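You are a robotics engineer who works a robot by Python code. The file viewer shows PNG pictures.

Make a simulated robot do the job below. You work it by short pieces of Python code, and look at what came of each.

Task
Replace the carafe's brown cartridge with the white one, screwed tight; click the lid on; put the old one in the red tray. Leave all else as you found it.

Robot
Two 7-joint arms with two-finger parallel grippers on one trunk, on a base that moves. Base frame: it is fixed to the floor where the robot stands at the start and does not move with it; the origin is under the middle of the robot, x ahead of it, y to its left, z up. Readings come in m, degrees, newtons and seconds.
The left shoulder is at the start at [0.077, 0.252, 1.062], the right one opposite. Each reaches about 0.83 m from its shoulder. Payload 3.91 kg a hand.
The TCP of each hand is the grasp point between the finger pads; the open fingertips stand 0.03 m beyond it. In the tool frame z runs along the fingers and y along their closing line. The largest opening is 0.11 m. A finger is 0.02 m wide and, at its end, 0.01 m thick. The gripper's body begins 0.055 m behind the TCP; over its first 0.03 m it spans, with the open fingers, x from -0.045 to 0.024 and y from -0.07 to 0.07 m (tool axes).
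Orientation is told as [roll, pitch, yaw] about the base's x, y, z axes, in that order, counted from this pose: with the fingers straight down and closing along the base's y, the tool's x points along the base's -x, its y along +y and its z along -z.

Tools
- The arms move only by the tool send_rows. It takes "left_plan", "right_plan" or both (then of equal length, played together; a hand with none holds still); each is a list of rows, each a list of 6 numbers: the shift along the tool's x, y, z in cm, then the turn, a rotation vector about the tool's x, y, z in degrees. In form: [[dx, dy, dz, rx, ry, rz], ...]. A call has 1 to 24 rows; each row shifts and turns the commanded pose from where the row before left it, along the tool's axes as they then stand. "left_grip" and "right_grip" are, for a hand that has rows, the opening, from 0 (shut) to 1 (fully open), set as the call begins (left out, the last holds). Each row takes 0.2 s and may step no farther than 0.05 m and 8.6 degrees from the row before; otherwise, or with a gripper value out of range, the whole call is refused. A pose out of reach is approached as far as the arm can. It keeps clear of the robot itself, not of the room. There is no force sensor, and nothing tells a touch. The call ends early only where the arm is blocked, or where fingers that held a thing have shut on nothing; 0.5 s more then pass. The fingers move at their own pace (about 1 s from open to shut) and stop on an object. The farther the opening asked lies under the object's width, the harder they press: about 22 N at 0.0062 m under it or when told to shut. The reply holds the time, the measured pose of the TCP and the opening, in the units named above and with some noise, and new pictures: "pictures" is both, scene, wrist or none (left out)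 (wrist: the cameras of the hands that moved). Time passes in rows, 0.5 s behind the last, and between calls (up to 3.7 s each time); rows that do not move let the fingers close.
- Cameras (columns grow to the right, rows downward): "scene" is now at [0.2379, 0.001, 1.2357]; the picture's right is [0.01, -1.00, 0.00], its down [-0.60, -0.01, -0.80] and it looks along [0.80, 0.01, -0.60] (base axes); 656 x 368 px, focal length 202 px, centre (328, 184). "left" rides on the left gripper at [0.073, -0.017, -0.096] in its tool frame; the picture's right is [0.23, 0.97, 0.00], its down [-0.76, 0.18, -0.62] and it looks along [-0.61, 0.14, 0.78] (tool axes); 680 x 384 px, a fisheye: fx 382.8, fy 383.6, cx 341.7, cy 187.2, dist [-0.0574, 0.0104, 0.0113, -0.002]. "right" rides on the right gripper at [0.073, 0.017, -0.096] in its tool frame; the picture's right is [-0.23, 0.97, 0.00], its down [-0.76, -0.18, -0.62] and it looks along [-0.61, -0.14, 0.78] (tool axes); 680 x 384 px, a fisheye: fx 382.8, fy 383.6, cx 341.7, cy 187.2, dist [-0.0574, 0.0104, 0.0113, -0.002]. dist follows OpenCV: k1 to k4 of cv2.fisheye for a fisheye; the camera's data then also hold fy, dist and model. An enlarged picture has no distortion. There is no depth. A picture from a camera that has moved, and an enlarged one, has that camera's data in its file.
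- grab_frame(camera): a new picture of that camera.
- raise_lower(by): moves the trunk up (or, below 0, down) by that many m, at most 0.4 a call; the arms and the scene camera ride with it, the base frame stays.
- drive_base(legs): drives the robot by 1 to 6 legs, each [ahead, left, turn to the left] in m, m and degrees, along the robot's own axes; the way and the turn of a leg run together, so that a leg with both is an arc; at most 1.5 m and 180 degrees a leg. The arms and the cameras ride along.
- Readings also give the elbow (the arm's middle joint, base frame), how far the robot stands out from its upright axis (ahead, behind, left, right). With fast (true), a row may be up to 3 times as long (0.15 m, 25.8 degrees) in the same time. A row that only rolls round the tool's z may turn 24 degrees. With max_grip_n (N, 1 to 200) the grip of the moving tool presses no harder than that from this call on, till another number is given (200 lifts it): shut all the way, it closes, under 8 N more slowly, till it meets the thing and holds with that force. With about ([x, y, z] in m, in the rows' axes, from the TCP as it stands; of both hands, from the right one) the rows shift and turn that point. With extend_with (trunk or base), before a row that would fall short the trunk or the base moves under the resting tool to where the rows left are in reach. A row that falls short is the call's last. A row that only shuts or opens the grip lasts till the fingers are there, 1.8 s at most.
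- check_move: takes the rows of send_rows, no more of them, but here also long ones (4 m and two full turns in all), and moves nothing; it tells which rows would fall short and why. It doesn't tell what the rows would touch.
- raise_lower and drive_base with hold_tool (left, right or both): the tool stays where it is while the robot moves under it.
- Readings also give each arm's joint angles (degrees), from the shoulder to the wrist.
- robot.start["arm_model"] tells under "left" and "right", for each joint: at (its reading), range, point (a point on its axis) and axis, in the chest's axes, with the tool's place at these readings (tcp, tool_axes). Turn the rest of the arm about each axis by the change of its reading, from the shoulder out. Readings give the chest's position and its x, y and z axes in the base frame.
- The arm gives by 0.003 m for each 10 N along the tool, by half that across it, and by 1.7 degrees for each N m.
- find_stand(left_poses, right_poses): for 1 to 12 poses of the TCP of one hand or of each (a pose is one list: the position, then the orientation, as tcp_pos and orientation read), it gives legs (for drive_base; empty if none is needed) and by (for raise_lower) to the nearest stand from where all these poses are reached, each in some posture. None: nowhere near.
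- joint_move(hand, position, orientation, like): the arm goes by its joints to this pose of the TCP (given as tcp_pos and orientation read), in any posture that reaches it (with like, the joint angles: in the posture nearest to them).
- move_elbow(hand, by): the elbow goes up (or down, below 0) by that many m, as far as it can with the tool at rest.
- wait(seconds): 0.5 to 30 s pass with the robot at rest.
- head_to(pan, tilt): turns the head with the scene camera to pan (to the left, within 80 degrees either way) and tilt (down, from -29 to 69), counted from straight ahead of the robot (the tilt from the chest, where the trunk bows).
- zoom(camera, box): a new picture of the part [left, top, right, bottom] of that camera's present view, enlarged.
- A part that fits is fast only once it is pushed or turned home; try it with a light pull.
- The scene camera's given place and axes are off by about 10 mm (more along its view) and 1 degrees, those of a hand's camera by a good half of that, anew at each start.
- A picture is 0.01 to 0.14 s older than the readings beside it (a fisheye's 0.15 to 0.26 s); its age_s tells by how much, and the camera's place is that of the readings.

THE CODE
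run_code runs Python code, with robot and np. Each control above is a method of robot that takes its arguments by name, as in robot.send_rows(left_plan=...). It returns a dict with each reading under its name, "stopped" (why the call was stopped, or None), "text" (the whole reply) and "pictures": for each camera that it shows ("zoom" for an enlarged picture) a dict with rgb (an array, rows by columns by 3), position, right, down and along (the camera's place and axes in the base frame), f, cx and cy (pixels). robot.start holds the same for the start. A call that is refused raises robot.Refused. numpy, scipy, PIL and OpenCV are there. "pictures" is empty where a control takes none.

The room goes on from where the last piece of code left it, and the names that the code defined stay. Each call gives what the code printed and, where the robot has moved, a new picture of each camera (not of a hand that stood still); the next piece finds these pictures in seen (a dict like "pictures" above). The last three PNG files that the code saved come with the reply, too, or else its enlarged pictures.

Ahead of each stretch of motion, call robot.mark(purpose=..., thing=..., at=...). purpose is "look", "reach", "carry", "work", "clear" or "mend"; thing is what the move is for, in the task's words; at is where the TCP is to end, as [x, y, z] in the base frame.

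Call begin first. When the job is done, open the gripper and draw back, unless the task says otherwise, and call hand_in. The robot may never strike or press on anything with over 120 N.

Request:
begin()

```text
The code runs in /workdir/runs/start0.
t: 0.0
left_tcp_pos: [0.5548, 0.2679, 1.0093]
left_orientation: [0.0, 0.0, 0.0]
left_grip_width: 0.1102
left_joint angles: [121.0, 41.6, -64.0, 89.6, 88.8, -115.2, 47.6]
left_elbow: [0.345, 0.4537, 1.0701]
right_tcp_pos: [0.3459, -0.1163, 1.0493]
right_orientation: [0.1, 0.0, 0.0]
right_grip_width: 0.1101
right_joint angles: [126.2, 28.5, -57.8, 124.8, -66.0, 115.2, -77.2]
right_elbow: [0.3795, -0.3892, 1.0987]
trunk travel left (down, up): [-0.325, 0.19]
robot x, y, heading: [0.0017, 0.0002, -0.0]
stands out: [0.607, 0.312, 0.532, 0.463]
chest position: [0.0608, 0.0002, 1.0739]
chest axes: [[0.8455, 0.0, -0.5339], [0.0, 1.0, 0.0], [0.5339, 0.0, 0.8455]]
head pan, tilt: [0.5, 36.7]
at 0 s; pictures: scene, right, left
```

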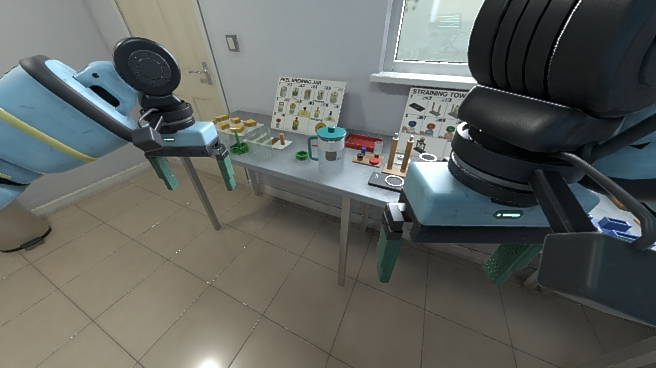

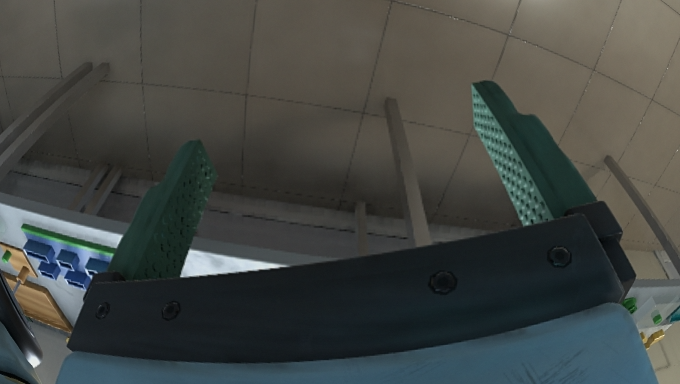

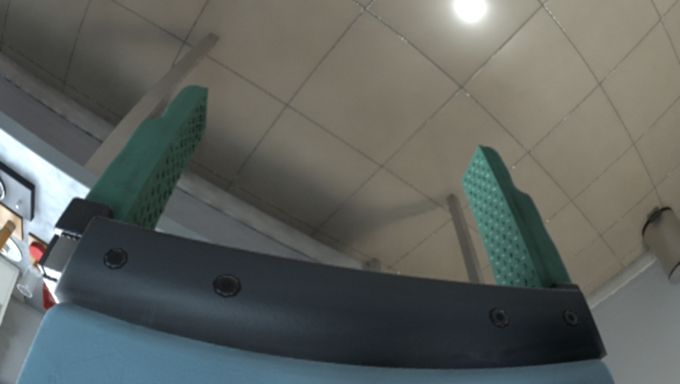

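```python
print(robot.start.keys())
print(robot.start['text'])
print(robot.start['arm_model'])
z1=robot.zoom(camera='scene',box=[280,105,400,185])
z2=robot.zoom(camera='scene',box=[200,70,460,220])
print(z1['text'])
print({k:v for k,v in z1['pictures']['zoom'].items() if k!='rgb'}, z1['pictures']['zoom']['rgb'].shape)
```

```text
dict_keys(['stopped', 'text', 't', 'left_tcp_pos', 'left_orientation', 'left_grip_width', 'left_joint angles', 'left_elbow', 'right_tcp_pos', 'right_orientation', 'right_grip_width', 'right_joint angles', 'right_elbow', 'trunk travel left (down, up)', 'robot x, y, heading', 'stands out', 'chest position', 'chest axes', 'head pan, tilt', 'pictures', 'arm_model'])
t: 0.0
left_tcp_pos: [0.5548, 0.2679, 1.0093]
left_orientation: [0.0, 0.0, 0.0]
left_grip_width: 0.1102
left_joint angles: [121.0, 41.6, -64.0, 89.6, 88.8, -115.2, 47.6]
left_elbow: [0.345, 0.4537, 1.0701]
right_tcp_pos: [0.3459, -0.1163, 1.0493]
right_orientation: [0.1, 0.0, 0.0]
right_grip_width: 0.1101
right_joint angles: [126.2, 28.5, -57.8, 124.8, -66.0, 115.2, -77.2]
right_elbow: [0.3795, -0.3892, 1.0987]
trunk travel left (down, up): [-0.325, 0.19]
robot x, y, heading: [0.0017, 0.0002, -0.0]
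stands out: [0.607, 0.312, 0.532, 0.463]
chest position: [0.0608, 0.0002, 1.0739]
chest axes: [[0.8455, 0.0, -0.5339], [0.0, 1.0, 0.0], [0.5339, 0.0, 0.8455]]
head pan, tilt: [0.5, 36.7]
{'left': {'at': [120.97, 41.57, -63.97, 89.63, 88.78, -115.17, 47.6], 'range': [[-66.0, 170.0], [-23.0, 147.0], [-147.0, 147.0], [2.0, 144.0], [-164.0, 164.0], [-115.0, 115.0], [-172.0, 172.0]], 'point': [[0.02, 0.182, 0.0], [0.02, 0.252, 0.0], [0.084, 0.3182, 0.0384], [0.242, 0.4527, 0.1486], [0.2897, 0.407, 0.2274], [0.3502, 0.2675, 0.3706], [0.3795, 0.2675, 0.3241]], 'axis': [[0.0, -1.0, 0.0], [-0.5146, 0.0, 0.8574], [-0.6415, -0.6636, -0.385], [0.7121, -0.3283, -0.6207], [-0.2896, 0.668, -0.6855], [-0.6243, -0.6747, -0.3937], [-0.5335, 0.0001, 0.8458]], 'slides': [False, False, False, False, False, False, False], 'tcp': [0.4516, 0.2675, 0.2099], 'tool_axes': [[-0.8458, -0.0007, -0.5335], [-0.0005, 1.0, -0.0004], [0.5335, -0.0001, -0.8458]]}, 'right': {'at': [126.21, 28.53, -57.78, 124.84, -65.97, 115.16, -77.24], 'range': [[-66.0, 170.0], [-23.0, 147.0], [-147.0, 147.0], [2.0, 144.0], [-164.0, 164.0], [-115.0, 115.0], [-172.0, 172.0]], 'point': [[0.02, -0.182, 0.0], [0.02, -0.252, 0.0], [0.0908, -0.2997, 0.0518], [0.2563, -0.3886, 0.1928], [0.235, -0.3009, 0.2418], [0.1523, -0.1164, 0.2946], [0.1817, -0.1164, 0.2481]], 'axis': [[0.0, -1.0, 0.0], [0.5907, 0.0, -0.8069], [0.709, -0.4776, 0.519], [-0.7052, -0.4684, 0.5323], [-0.396, 0.8829, 0.2524], [-0.8243, -0.2207, -0.5213], [0.5345, -0.0002, -0.8452]], 'slides': [False, False, False, False, False, False, False], 'tcp': [0.2538, -0.1165, 0.134], 'tool_axes': [[-0.8452, 0.0002, -0.5345], [0.0002, 1.0, -0.0001], [0.5345, -0.0002, -0.8452]]}}
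4.60 times; it has an f, cx and cy of its own
{'position': array([2.3790e-01, 1.0000e-03, 1.2357e+00]), 'right': array([ 0.0095, -1.    ,  0.    ]), 'down': array([-0.5982, -0.0057, -0.8013]), 'along': array([ 0.8013,  0.0076, -0.5983]), 'f': 931.2, 'cx': 272.8, 'cy': 363.4, 'age_s': 0.028} (368, 656, 3)
at 0 s; pictures: 002_zoom.png, 003_zoom.png
```

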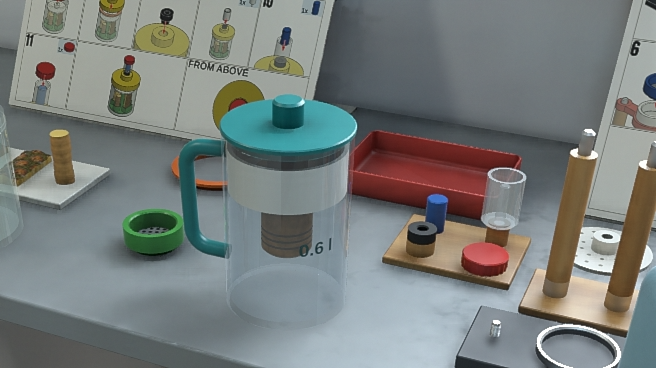

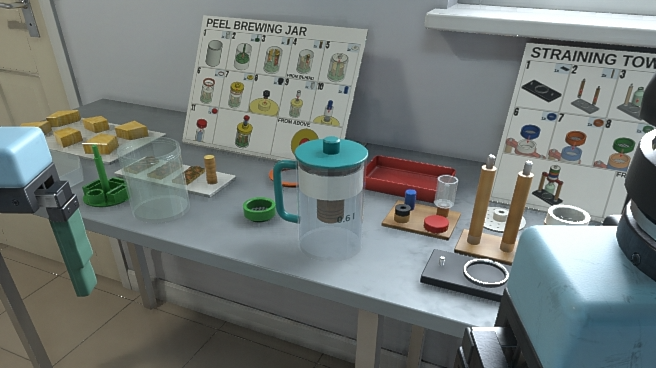

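```python
z1=robot.zoom(camera='scene',box=[295,120,365,180])
z2=robot.zoom(camera='scene',box=[340,120,450,200])
z3=robot.zoom(camera='scene',box=[205,100,315,170])
```

```text
at 0 s; pictures: 004_zoom.png, 005_zoom.png, 006_zoom.png
```

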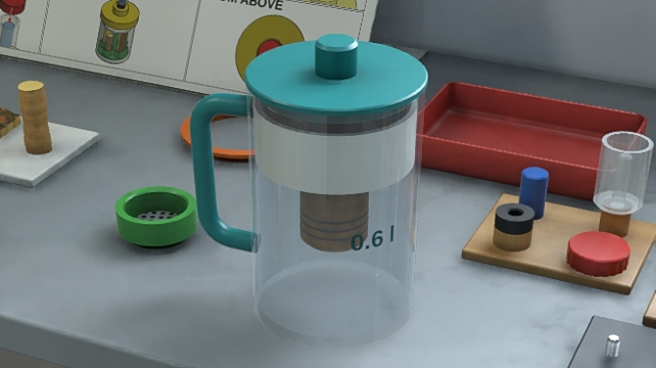

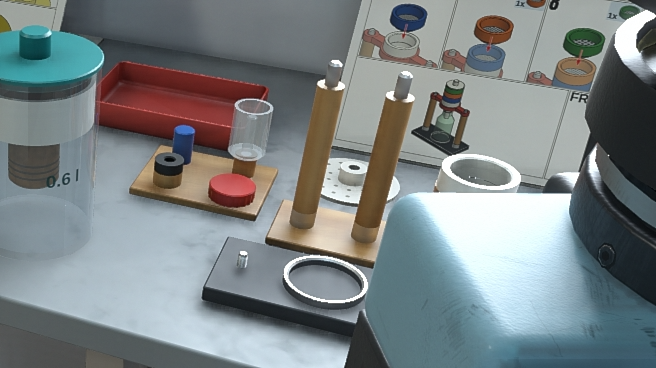

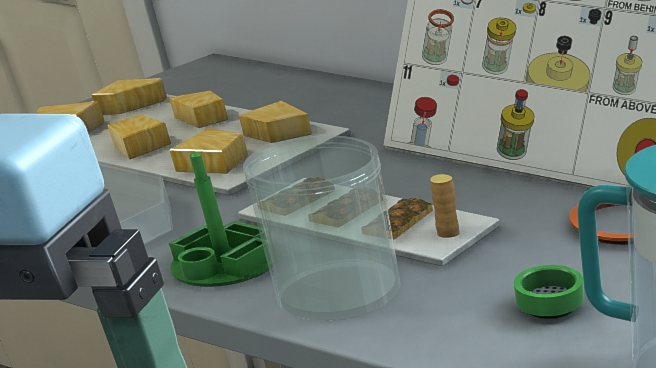

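```python
import cv2, json
from PIL import Image, ImageDraw
from scipy.spatial.transform import Rotation as Rot
np.set_printoptions(precision=4,suppress=True)
def ray(p,u,v):
    if 'dist' in p and p.get('dist') is not None:
        K=np.array([[p['f'],0,p['cx']],[0,p.get('fy',p['f']),p['cy']],[0,0,1.]])
        x,y=cv2.fisheye.undistortPoints(np.array([[[u,v]]],float),K,np.array(p['dist'],float))[0,0]
    else:
        x=(u-p['cx'])/p['f']; y=(v-p['cy'])/p.get('fy',p['f'])
    d=x*np.array(p['right'])+y*np.array(p['down'])+np.array(p['along'])
    return np.array(p['position']),d/np.linalg.norm(d)
def onz(p,u,v,z):
    o,d=ray(p,u,v); return o+d*(z-o[2])/d[2]
def proj(p,X):
    X=np.atleast_2d(np.array(X,float))-np.array(p['position'])
    c=np.stack([X@np.array(p['right']),X@np.array(p['down']),X@np.array(p['along'])],1)
    if p.get('dist') is not None:
        r=np.hypot(c[:,0],c[:,1]); th=np.arctan2(r,c[:,2]); k=p['dist']
        td=th*(1+k[0]*th**2+k[1]*th**4+k[2]*th**6+k[3]*th**8)
        s=td/np.maximum(r,1e-9)
        return np.stack([p['cx']+p['f']*c[:,0]*s,p['cy']+p.get('fy',p['f'])*c[:,1]*s],1)
    return np.stack([p['cx']+p['f']*c[:,0]/c[:,2],p['cy']+p.get('fy',p['f'])*c[:,1]/c[:,2]],1)
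def tri(obs):
    A=np.zeros((3,3));b=np.zeros(3); rs=[]
    for p,u,v in obs:
        o,d=ray(p,u,v); M=np.eye(3)-np.outer(d,d); A+=M;b+=M@o; rs.append((o,M))
    X=np.linalg.solve(A,b)
    return X,[float(np.linalg.norm(M@(X-o))) for o,M in rs]
def save(p,name,s=1):
    im=Image.fromarray(p['rgb'] if isinstance(p,dict) else p)
    if s!=1: im=im.resize((int(im.width*s),int(im.height*s)),Image.LANCZOS)
    im.save(name)
S0=robot.start['pictures']['scene']
Z_a=z1['pictures']['zoom']; Z_b=z2['pictures']['zoom']; Z_c=z3['pictures']['zoom']
save(S0,'s0.png',2)
z4=robot.zoom(camera='scene',box=[180,140,460,300])
Z_d=z4['pictures']['zoom']; save(Z_d,'zd.png',2)
print({k:v for k,v in robot.start['pictures']['left'].items() if k!='rgb'})
```

```text
{'position': array([0.4814, 0.2509, 1.1043]), 'right': array([-0.2294,  0.9733,  0.0002]), 'down': array([0.7622, 0.1796, 0.622 ]), 'along': array([ 0.6053,  0.1429, -0.7831]), 'f': 382.8, 'cx': 341.7, 'cy': 187.2, 'fy': 383.6, 'dist': array([-0.0574,  0.0104,  0.0113, -0.002 ]), 'model': 'fisheye', 'age_s': 0.244}
at 0 s; pictures: s0.png, zd.png
```

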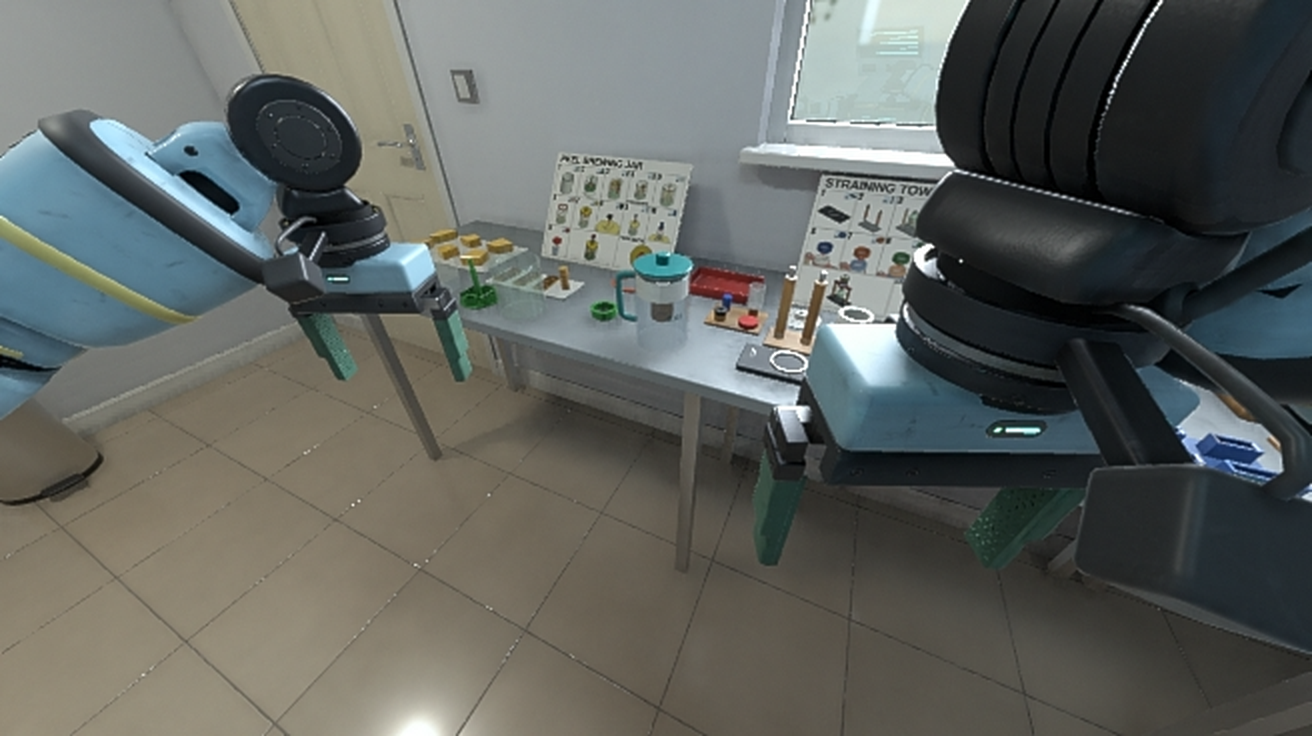

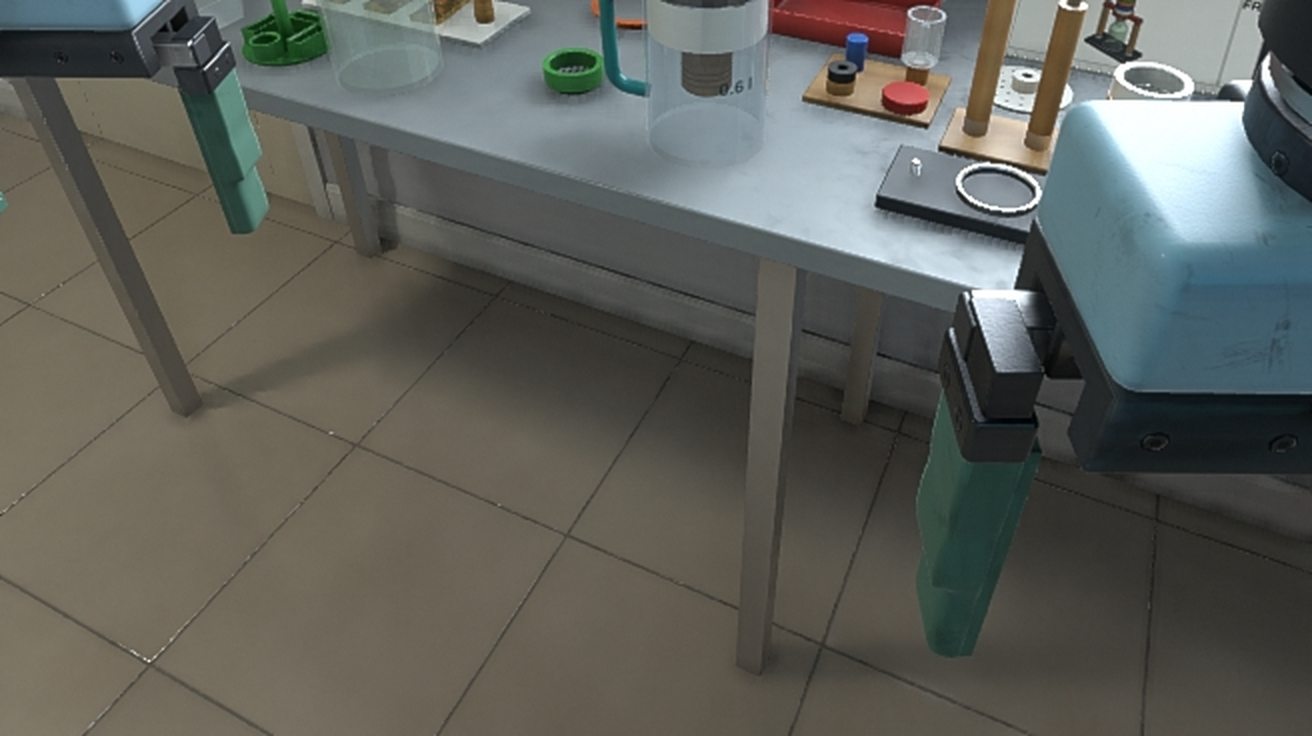

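```python
a=onz(Z_d,750/2,671/2,0); b=onz(Z_d,186/2,416/2,0); c=onz(Z_d,852/2,422/2,0); d=onz(Z_d,368/2,256/2,0)
print(a,b,c,d)
e=(b-a)/np.linalg.norm(b-a); print(e,np.degrees(np.arctan2(e[1],e[0])))
for z in [0.72,0.75,0.78,0.8,0.82,0.85]:
    p1=onz(Z_d,960/2,285/2,z);p2=onz(Z_d,250/2,90/2,z)
    n=np.array([e[1],-e[0],0])
    print(z,p1,p2,(p1-a)@n,(p2-a)@n,np.degrees(np.arctan2(*(p2-p1)[[1,0]])), 'carafe',onz(Z_a,333,300,z))
```

```text
[ 0.8559 -0.069   0.    ] [1.279  0.8708 0.    ] [ 1.2768 -0.2575  0.    ] [1.702  0.6838 0.    ]
[0.4105 0.9118 0.    ] 65.76208761737014
0.72 [ 0.8165 -0.2146  0.72  ] [1.1314 0.4984 0.72  ] 0.02386024634973253 0.01828324248050852 66.17203901646451 carafe [ 1.0479 -0.0047  0.72  ]
0.75 [ 0.7828 -0.2021  0.75  ] [1.0794 0.4695 0.75  ] -0.011978282343627456 -0.01723085317799263 66.17203901646451 carafe [ 1.0008 -0.0043  0.75  ]
0.78 [ 0.7491 -0.1895  0.78  ] [1.0274 0.4405 0.78  ] -0.04781681103698735 -0.05274494883649375 66.17203901646452 carafe [ 0.9537 -0.004   0.78  ]
0.8 [ 0.7267 -0.1812  0.8   ] [0.9928 0.4213 0.8   ] -0.07170916349922722 -0.07642101260882773 66.17203901646452 carafe [ 0.9223 -0.0038  0.8   ]
0.82 [ 0.7043 -0.1728  0.82  ] [0.9581 0.402  0.82  ] -0.0956015159614671 -0.10009707638116162 66.17203901646451 carafe [ 0.8909 -0.0036  0.82  ]
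0.85 [ 0.6706 -0.1602  0.85  ] [0.9061 0.373  0.85  ] -0.13144004465482698 -0.13561117203966278 66.17203901646454 carafe [ 0.8437 -0.0032  0.85  ]
at 0 s; pictures: none, as the robot has not moved
```

```python
zt=0.77
hd=np.radians(-24); n=np.array([np.cos(hd),np.sin(hd),0]); e=np.array([-np.sin(hd),np.cos(hd),0])
E0=onz(Z_d,960/2,285/2,zt)
C=onz(Z_a,333,300,zt)
def tf(P): return np.array([(P-E0)@n,(P-C)@e,P[2]])
print('carafe',C,tf(C))
for nm,(p,u,v,z) in dict(trayFL=(Z_b,95,122,zt),trayFR=(Z_b,252,149,zt),trayBL=(Z_b,120,63,zt+.03),trayBR=(Z_b,268,87,zt+.03),green=(Z_a,157,235,zt),orange=(Z_a,230,135,zt),board=(Z_b,131,195,zt),board2=(Z_b,256,219,zt),black=(Z_b,203,300,zt),jar=(Z_c,338,285,zt)).items():
    P=onz(p,u,v,z);print(nm,P,tf(P))
# height of the carafe
for nm,(u,v) in dict(knobtop=(336,41),lidtop=(336,72),cartbot=(334,238)).items():
    o,d=ray(Z_a,u,v); t=(C[0]-o[0])/d[0]; print(nm,o+t*d,t)
print(Z_a['f'])
z5=robot.zoom(camera='scene',box=[305,122,355,152]);save(z5['pictures']['zoom'],'a.png',2)
z6=robot.zoom(camera='right',box=[0,200,140,340]);save(z6['pictures']['zoom'],'b.png',1)
z7=robot.zoom(camera='left',box=[0,140,120,340]);save(z7['pictures']['zoom'],'c.png',1)
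```

```text
carafe [ 0.9694 -0.0041  0.77  ] [0.1138 0.     0.77  ]
trayFL [ 1.1827 -0.0736  0.77  ] [0.337  0.0232 0.77  ]
trayFR [ 1.1208 -0.2361  0.77  ] [ 0.3465 -0.1503  0.77  ]
trayBL [ 1.2759 -0.1066  0.8   ] [0.4355 0.031  0.8   ]
trayBR [ 1.2104 -0.2664  0.8   ] [ 0.4407 -0.1416  0.8   ]
green [1.0593 0.1287 0.77  ] [0.142  0.1578 0.77  ]
orange [1.2345 0.0849 0.77  ] [0.3198 0.1891 0.77  ]
board [ 1.0247 -0.1     0.77  ] [ 0.2034 -0.0651  0.77  ]
board2 [ 0.9819 -0.2134  0.77  ] [ 0.2104 -0.1861  0.77  ]
black [ 0.8553 -0.1451  0.77  ] [ 0.0669 -0.1752  0.77  ]
jar [1.097  0.3257 0.77  ] [0.0963 0.3532 0.77  ]
knobtop [ 0.9694 -0.0044  0.9558] 0.7832228654475455
lidtop [ 0.9694 -0.0046  0.9361] 0.7904718343215602
cartbot [ 0.9694 -0.0044  0.8193] 0.8417184668547574
1241.6
at 0 s; pictures: a.png, b.png, c.png
```

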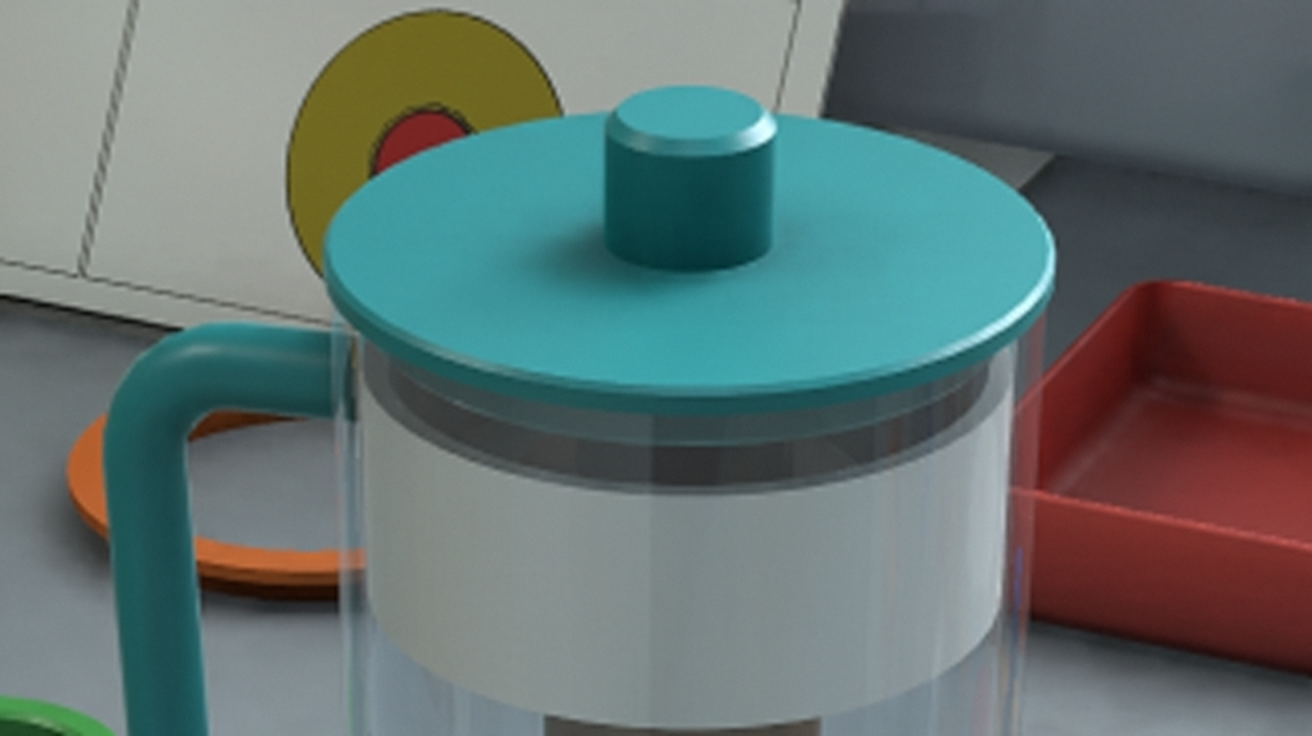

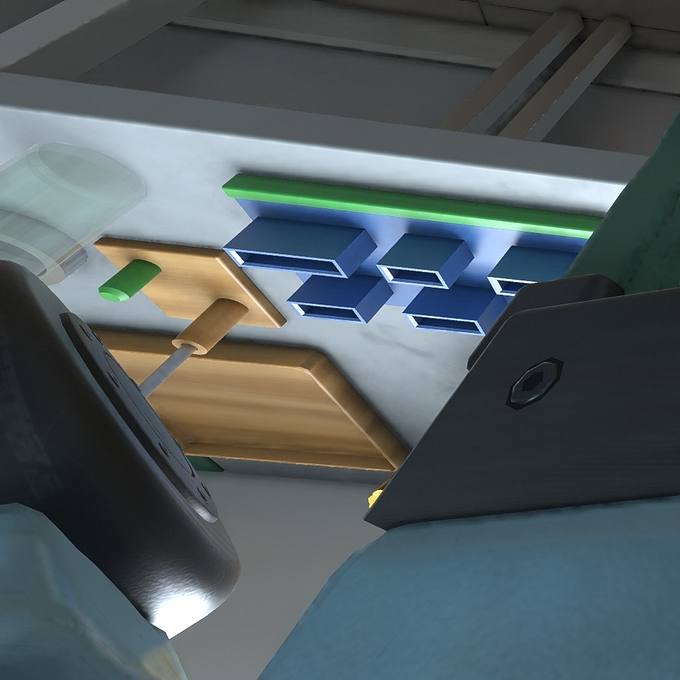

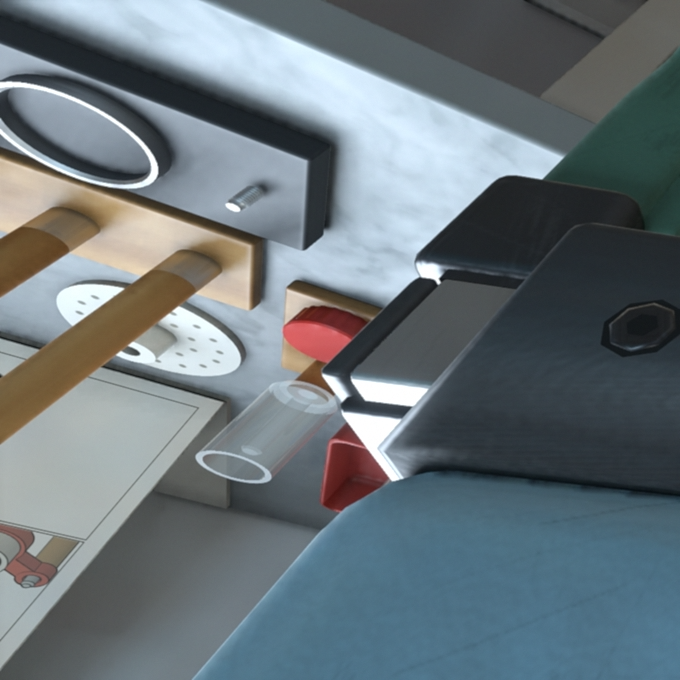

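```python
from scipy.optimize import least_squares
AM=robot.start['arm_model']
R0=np.diag([-1.,1.,-1.])
def Rori(o): return Rot.from_euler('xyz',o,degrees=True).as_matrix()@R0
def oriR(R): return Rot.from_matrix(R@R0.T).as_euler('xyz',degrees=True)
def fk_c(h,q,full=False):
    m=AM[h]; R=np.eye(3); t=np.zeros(3); pts=[]
    for i in range(7):
        a=np.array(m['axis'][i]); a/=np.linalg.norm(a); p=np.array(m['point'][i])
        pts.append(R@p+t)
        Ri=Rot.from_rotvec(a*np.radians(q[i]-m['at'][i])).as_matrix()
        t=t+R@(p-Ri@p); R=R@Ri
    P=R@np.array(m['tcp'])+t; A=R@np.array(m['tool_axes']).T
    return (P,A,np.array(pts)) if full else (P,A)
def chest(st): return np.array(st['chest position']),np.array(st['chest axes']).T
def fk(h,q,ch):
    P,A,pts=fk_c(h,q,True); return ch[0]+ch[1]@P, ch[1]@A, ch[0]+pts@ch[1].T
st=robot.start
for h in ['left','right']:
    P,A,pts=fk(h,st[h+'_joint angles'],chest(st)); print(P,oriR(A)); print(pts)
def ik(h,P,R,ch,q0,w=0.002):
    lo,hi=np.array(AM[h]['range']).T
    q0=np.clip(np.array(q0,float),lo+1e-3,hi-1e-3)
    def f(q):
        p,A,_=fk(h,q,ch)
        return np.r_[(p-P)*10,Rot.from_matrix(A@R.T).as_rotvec(),w*np.radians(q-q0)]
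    r=least_squares(f,q0,bounds=(lo,hi),x_scale=50,max_nfev=60)
    return r.x,np.linalg.norm(r.fun[:3])/10,np.degrees(np.linalg.norm(r.fun[3:6]))
def Rzy(z,x):
    z=np.array(z,float);z/=np.linalg.norm(z); x=np.array(x,float); x=x-z*(x@z); x/=np.linalg.norm(x); return np.stack([x,np.cross(z,x),z],1)
RL=Rzy([0.3,-0.8,-0.45],[0,0,1])
print(oriR(RL))
r=robot.find_stand(left_poses=[[0.965,0.085,0.87,*oriR(RL)]],right_poses=[[0.97,0,0.9,0,0,-24],[0.97,0,1.05,0,0,-24],[1.19,-0.17,0.86,0,0,-24],[1.15,0,0.86,0,0,-24],[1.19,-0.17,1.0,0,0,-24]])
print(r['text'])
```

```text
[0.5547 0.2681 1.0103] [0.02   0.0619 0.0864]
[[0.0777 0.1822 1.0632]
 [0.0777 0.2522 1.0632]
 [0.1523 0.3184 1.0616]
 [0.3446 0.453  1.0705]
 [0.4271 0.4074 1.1116]
 [0.5548 0.268  1.2004]
 [0.5548 0.268  1.1454]]
[ 0.3471 -0.1162  1.0516] [-0.0513 -0.0353 -0.0661]
[[ 0.0777 -0.1818  1.0632]
 [ 0.0777 -0.2518  1.0632]
 [ 0.1653 -0.2995  1.0692]
 [ 0.3805 -0.3882  1.1   ]
 [ 0.3887 -0.3005  1.1528]
 [ 0.3471 -0.116   1.2416]
 [ 0.3471 -0.1161  1.1866]]
[  0.      62.2249 110.556 ]
legs: [[0.6, 0.15, 0.0]]
by: 0.0
at 0 s; pictures: scene
```

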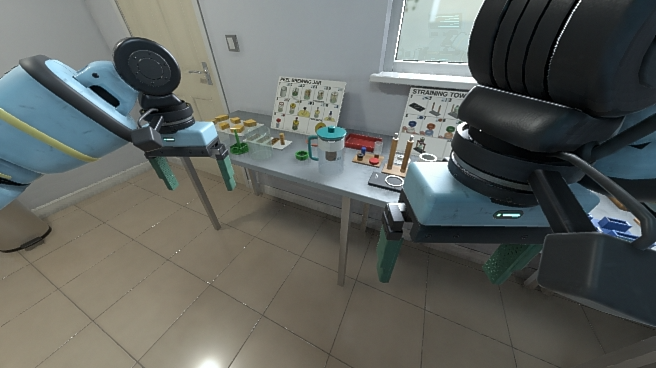

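```python
robot.mark(purpose='reach',thing='carafe',at=[0.72,0.02,1.05])
st=robot.drive_base(legs=[[0.39,0.36,-24]])
print(st['text'])
S1=st['pictures']['scene']
print(proj(S1,[C,C+[0,0,0.18]]))
```

```text
t: 4.0
left_tcp_pos: [1.0637, 0.2923, 1.0096]
left_orientation: [-0.1, 0.0, -23.2]
left_grip_width: 0.1102
left_joint angles: [121.0, 41.6, -64.0, 89.6, 88.8, -115.2, 47.6]
left_elbow: [0.9456, 0.545, 1.0693]
right_tcp_pos: [0.722, 0.0209, 1.0508]
right_orientation: [0.0, 0.0, -23.2]
right_grip_width: 0.1101
right_joint angles: [126.2, 28.5, -57.8, 124.8, -66.0, 115.2, -77.2]
right_elbow: [0.6452, -0.2436, 1.1027]
trunk travel left (down, up): [-0.325, 0.19]
robot x, y, heading: [0.4468, 0.266, -23.2]
stands out: [0.607, 0.311, 0.532, 0.462]
chest position: [0.5036, 0.2418, 1.0734]
chest axes: [[0.7769, -0.3336, -0.534], [0.3945, 0.9189, -0.0002], [0.4908, -0.2105, 0.8455]]
head pan, tilt: [0.5, 36.7]
[[344.9645 244.2568]
 [349.0537 193.6615]]
at 4 s; pictures: scene, right, left
```

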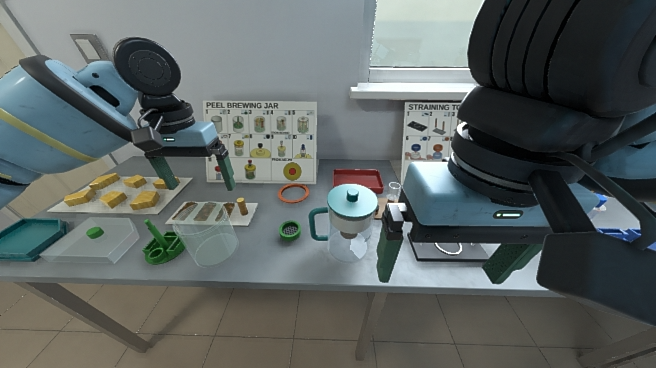

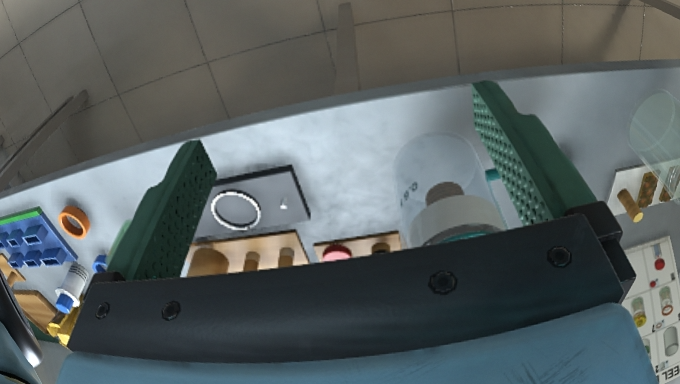

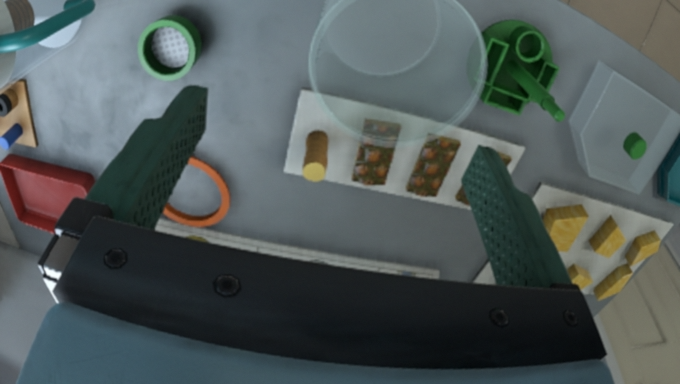

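```python
R1=seen['right'];L1=seen['left']
def zm(cam,box,name=None,s=1):
    p=robot.zoom(camera=cam,box=[int(round(x)) for x in box])['pictures']['zoom']
    if name: save(p,name,s)
    return p
Z1a=zm('right',[10,195,150,345],'a.png')
Z1b=zm('scene',[560,170,656,260],'b.png')
Z1c=zm('scene',[265,160,415,285],'c.png',2)
```

```text
at 4 s; pictures: a.png, b.png, c.png
```

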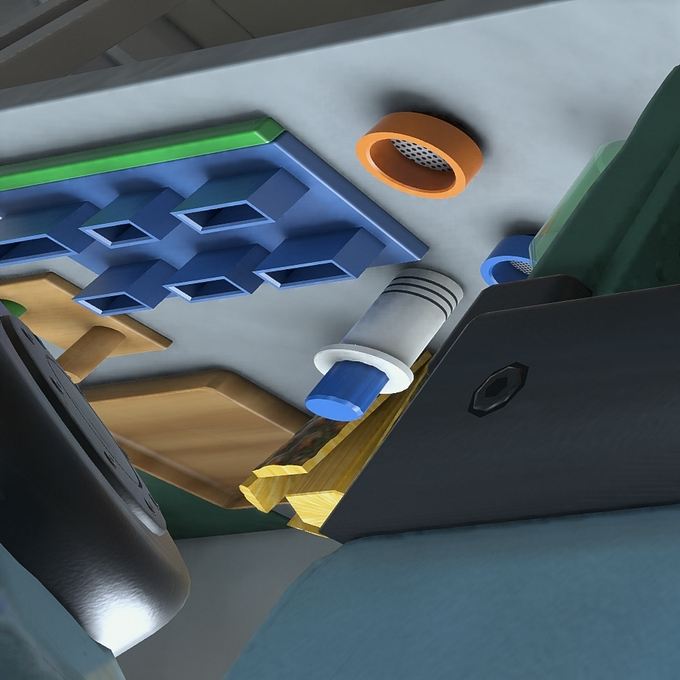

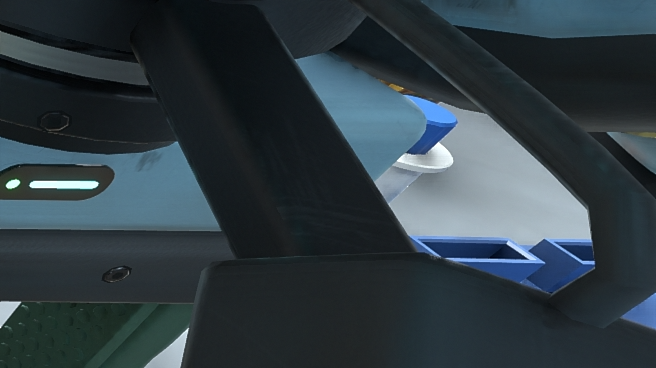

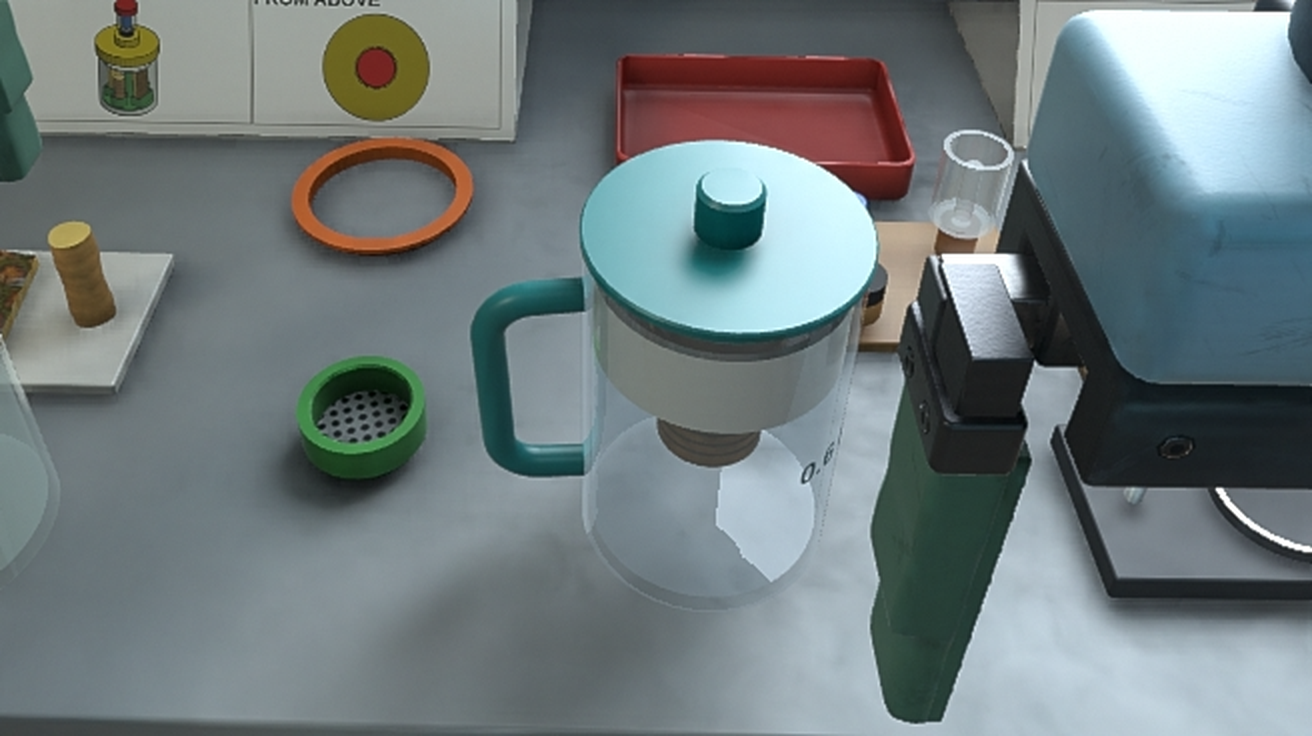

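```python
print('knob',tri([(Z_a,336,41),(Z1c,731/2,186/2)]))
print('green top',tri([(Z_a,156,207),(Z1c,361/2,404/2),(L1,167,48)]))
print('cork top',tri([(Z_a,32,87),(Z1c,70/2,236/2),(L1,314,172)]))
print('plate corner',tri([(Z_a,30,182),(Z1c,118/2,387/2),(L1,302,90)]))
print('plate corner2',tri([(Z_a,98,133),(Z1c,173/2,255/2),(L1,284,171)]))
print('blue top',tri([(Z1a,334,409),(Z1b,420,108)]))
print('cart base',onz(Z1a,425,292,0.77),tf(onz(Z1a,425,292,0.77)))
Z1d=zm('right',[45,255,100,320],'a.png')
Z1e=zm('right',[380,120,520,250],'b.png')
Z1f=zm('left',[0,0,140,130],'c.png')
```

```text
knob (array([ 0.9586, -0.0055,  0.9614]), [0.0018556534941587643, 0.0018556534941589768])
green top (array([1.0519, 0.1285, 0.7971]), [0.0020418888242305466, 0.005649433407781077, 0.00735166206857261])
cork top (array([1.1868, 0.2408, 0.8328]), [0.001657863046015953, 0.004203416166527923, 0.005735455336397844])
plate corner (array([1.1292, 0.2374, 0.7777]), [0.0003065157922513025, 0.005650062272200735, 0.005910598680446692])
plate corner2 (array([1.2183, 0.1973, 0.7781]), [0.001246287882380861, 0.004440915856508288, 0.0056632911611010205])
blue top (array([ 0.7992, -0.9106,  0.7776]), [0.0035260778252032047, 0.0035260778252029475])
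cart base [ 0.7632 -0.686   0.77  ] [ 0.2029 -0.7068  0.77  ]
at 4 s; pictures: a.png, b.png, c.png
```

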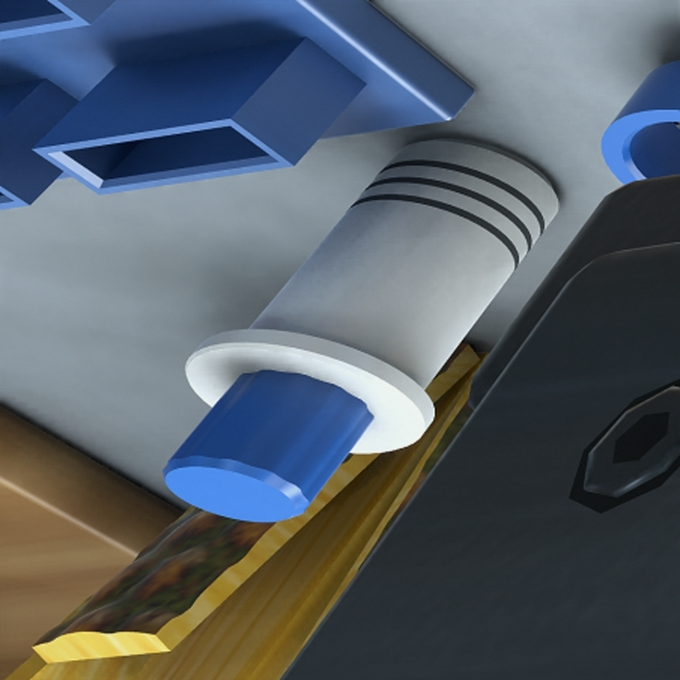

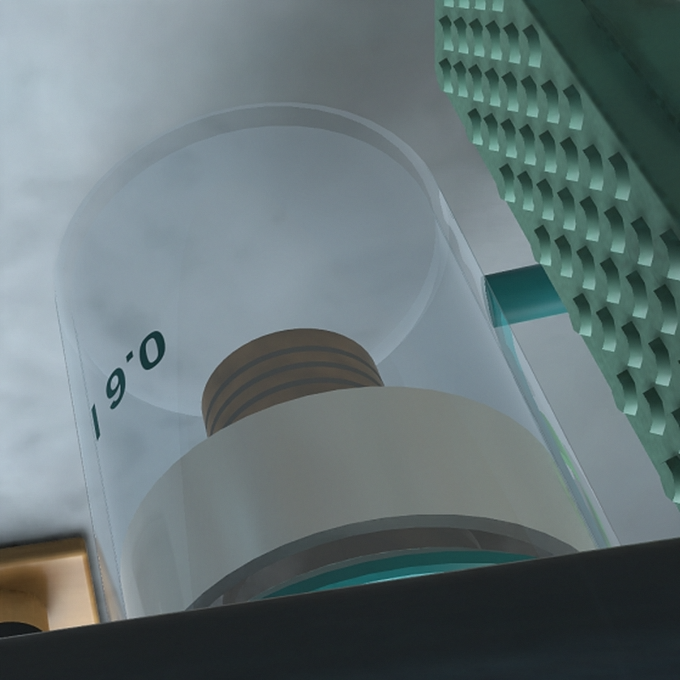

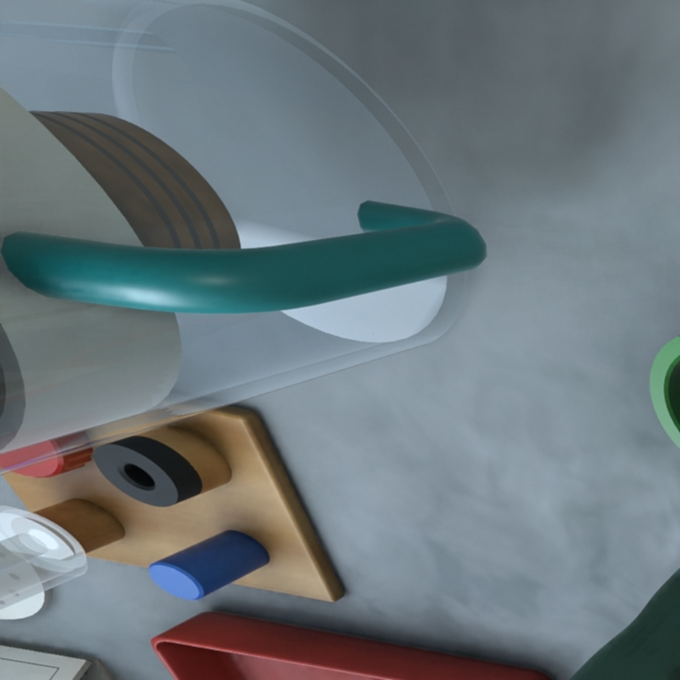

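```python
robot.mark(purpose='look',thing='carafe',at=st['right_tcp_pos'])
st=robot.head_to(pan=0,tilt=58)
S2=st['pictures']['scene']; save(S2,'a.png',2)
print({k:v for k,v in S2.items() if k!='rgb'})
```

```text
{'position': array([0.6468, 0.1805, 1.2027]), 'right': array([-0.3943, -0.919 ,  0.    ]), 'down': array([-0.779 ,  0.3343, -0.5304]), 'along': array([ 0.4874, -0.2092, -0.8477]), 'f': 202.4, 'cx': 328.0, 'cy': 184.0, 'age_s': 0.043}
at 5 s; pictures: scene, a.png
```

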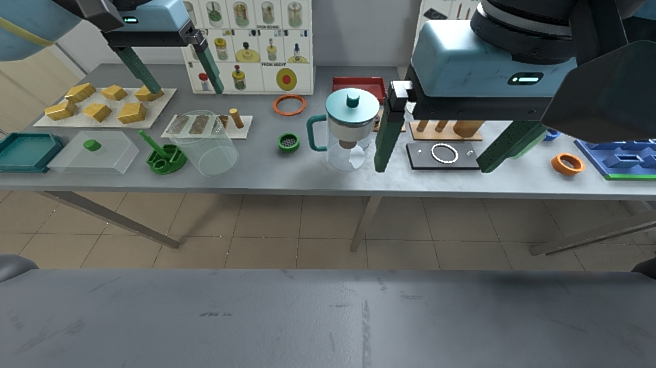

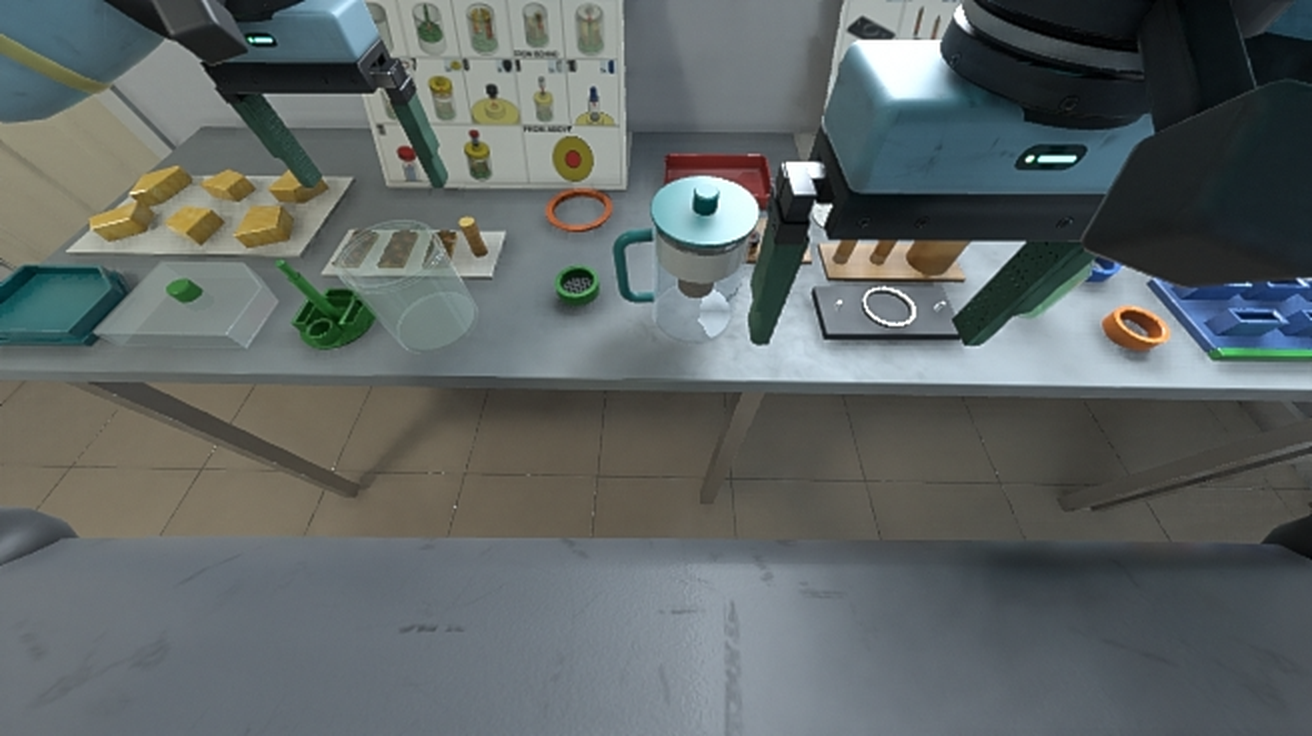

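```python
def pose(st,h): return np.array(st[h+'_tcp_pos']),Rori(st[h+'_orientation'])
def row(P0,R0_,P1,R1_): return [*(R0_.T@(P1-P0)*100),*np.degrees(Rot.from_matrix(R0_.T@R1_).as_rotvec())]
def Rz(a): return Rot.from_euler('z',a,degrees=True).as_matrix()
def rb(st): x,y,a=st['robot x, y, heading']; return np.array([x,y,0]),Rz(a)
b,Rb=rb(st)
P,R=pose(st,'right')
for tgt in [[0.715,-0.0,0.87],[0.70,-0.05,0.87],[0.68,-0.05,0.87],[0.66,-0.05,0.87],[0.54,-0.62,0.86],[0.54,-0.65,0.86],[0.52,-0.62,0.98],[0.45,0.08,1.07],[0.45,0.08,0.92]]:
    r=robot.check_move(right_plan=[[float(x) for x in row(P,R,b+Rb@np.array(tgt),R)]])
    print(tgt,r['text'])
```

```text
[0.715, -0.0, 0.87] right hand would fall short: row 1 (row 1: the arm is stretched; short by 0.048 m and 0.0 degrees; no clear posture reaches the last pose from here; it does with the base 0.1 m ahead and 0.0 to the left; it does with the tool turned by [11.0, -28.0, 0.0] degrees about the base axes; with extend_with the robot looks for a place from which the rows are in reach)
[0.7, -0.05, 0.87] right hand would fall short: row 1 (row 1: the arm is stretched; short by 0.011 m and 0.0 degrees; the last pose is in reach with the trunk moved by -0.1 m; with extend_with the robot looks for a place from which the rows are in reach)
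[0.68, -0.05, 0.87] every row is in reach
[0.66, -0.05, 0.87] every row is in reach
[0.54, -0.62, 0.86] right hand would fall short: row 1 (row 1: joint 7 at its end (1 is at the shoulder); short by 0.077 m and 0.0 degrees; another posture of the arm reaches the last pose; with extend_with the robot looks for a place from which the rows are in reach)
[0.54, -0.65, 0.86] right hand would fall short: row 1 (row 1: joint 7 at its end (1 is at the shoulder); short by 0.105 m and 0.0 degrees; another posture of the arm reaches the last pose; with extend_with the robot looks for a place from which the rows are in reach)
[0.52, -0.62, 0.98] right hand would fall short: row 1 (row 1: joint 7 at its end (1 is at the shoulder); short by 0.07 m and 0.0 degrees; another posture of the arm reaches the last pose; with extend_with the robot looks for a place from which the rows are in reach)
[0.45, 0.08, 1.07] every row is in reach
[0.45, 0.08, 0.92] every row is in reach
at 5 s; pictures: scene
```

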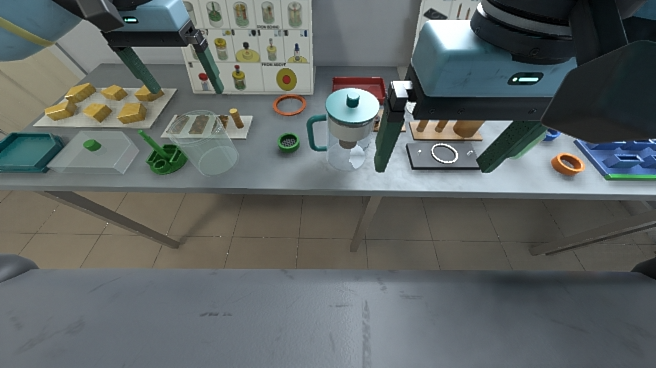

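```python
def rf(P,s=None):
    b,Rb=rb(s or st); return Rb.T@(np.array(P)-b)
for uv in [(100,372),(656,378),(1200,390)]: print('edge',rf(onz(S2,uv[0]/2,uv[1]/2,0.773)))
print('leg',rf(onz(S2,707/2,503/2,0)),rf(onz(R1,345,3,0)))
print('edge R',rf(onz(R1,350,104,0.773)))
print('carafe',rf(onz(S2,706/2,194/2,0.961)),rf(onz(S2,692/2,308/2,0.773)))
print('white',rf(onz(Z1d,480,200,0.773)))
Z2a=zm('scene',[395,110,600,200],'a.png',2)
```

```text
edge [0.4806 0.6919 0.773 ]
edge [ 0.4717 -0.0001  0.773 ]
edge [ 0.4545 -0.6589  0.773 ]
leg [ 0.5081 -0.148   0.    ] [ 0.49   -0.1412  0.    ]
edge R [ 0.4564 -0.1334  0.773 ]
carafe [ 0.5663 -0.0483  0.961 ] [ 0.5839 -0.0498  0.773 ]
white [ 0.6638 -0.7404  0.773 ]
at 5 s; pictures: a.png
```

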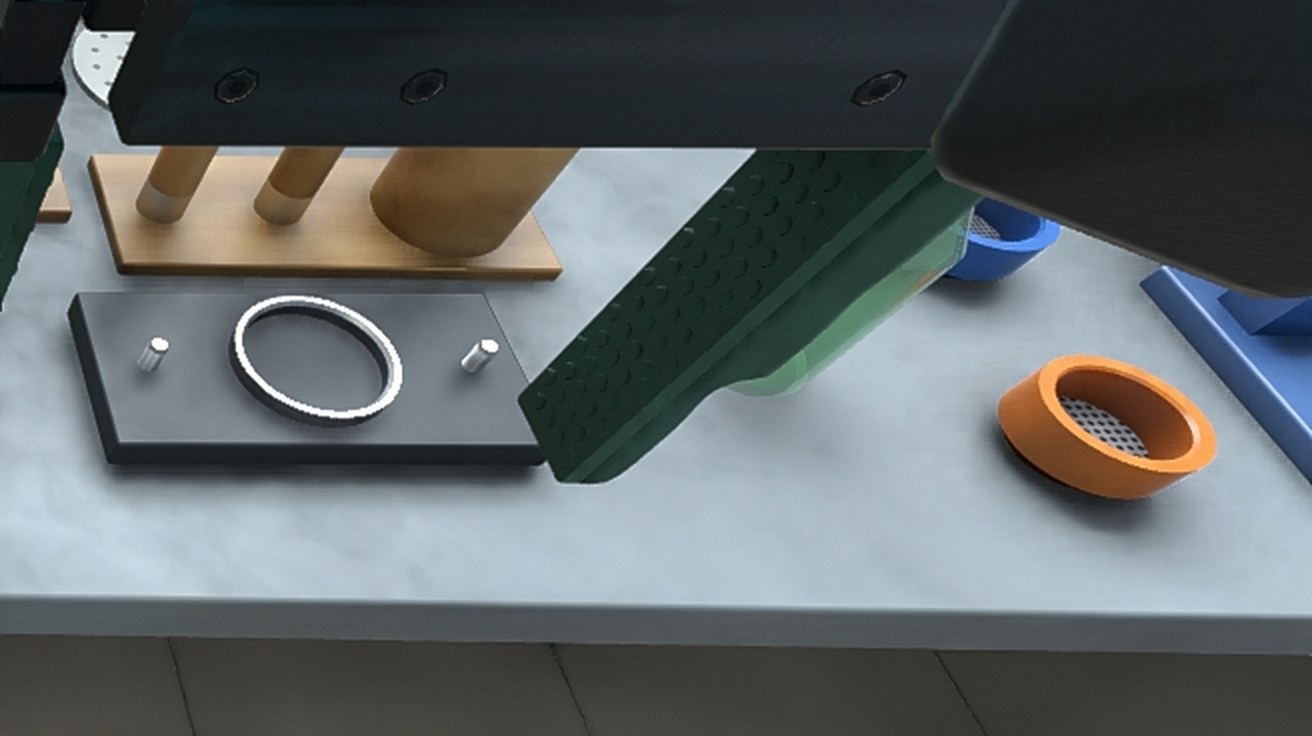

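```python
robot.mark(purpose='reach',thing='carafe',at=[0.82,-0.13,1.05])
st=robot.drive_base(legs=[[0.15,-0.10,0]])
print(st['text'])
S3=st['pictures']['scene']; save(S3,'a.png',2)
```

```text
t: 7.1
left_tcp_pos: [1.163, 0.1405, 1.008]
left_orientation: [0.0, 0.0, -23.3]
left_grip_width: 0.1102
left_joint angles: [121.0, 41.6, -64.0, 89.6, 88.8, -115.2, 47.6]
left_elbow: [1.0414, 0.395, 1.0729]
right_tcp_pos: [0.8217, -0.131, 1.049]
right_orientation: [0.0, 0.0, -23.4]
right_grip_width: 0.1101
right_joint angles: [126.2, 28.5, -57.8, 124.9, -66.0, 115.2, -77.2]
right_elbow: [0.7447, -0.3929, 1.0979]
trunk travel left (down, up): [-0.325, 0.19]
robot x, y, heading: [0.5474, 0.1138, -23.0]
stands out: [0.607, 0.311, 0.531, 0.463]
chest position: [0.6052, 0.0894, 1.0729]
chest axes: [[0.7761, -0.3348, -0.5344], [0.3962, 0.9182, 0.0003], [0.4905, -0.2119, 0.8453]]
head pan, tilt: [0.0, 58.0]
at 7 s; pictures: scene, right, left, a.png
```

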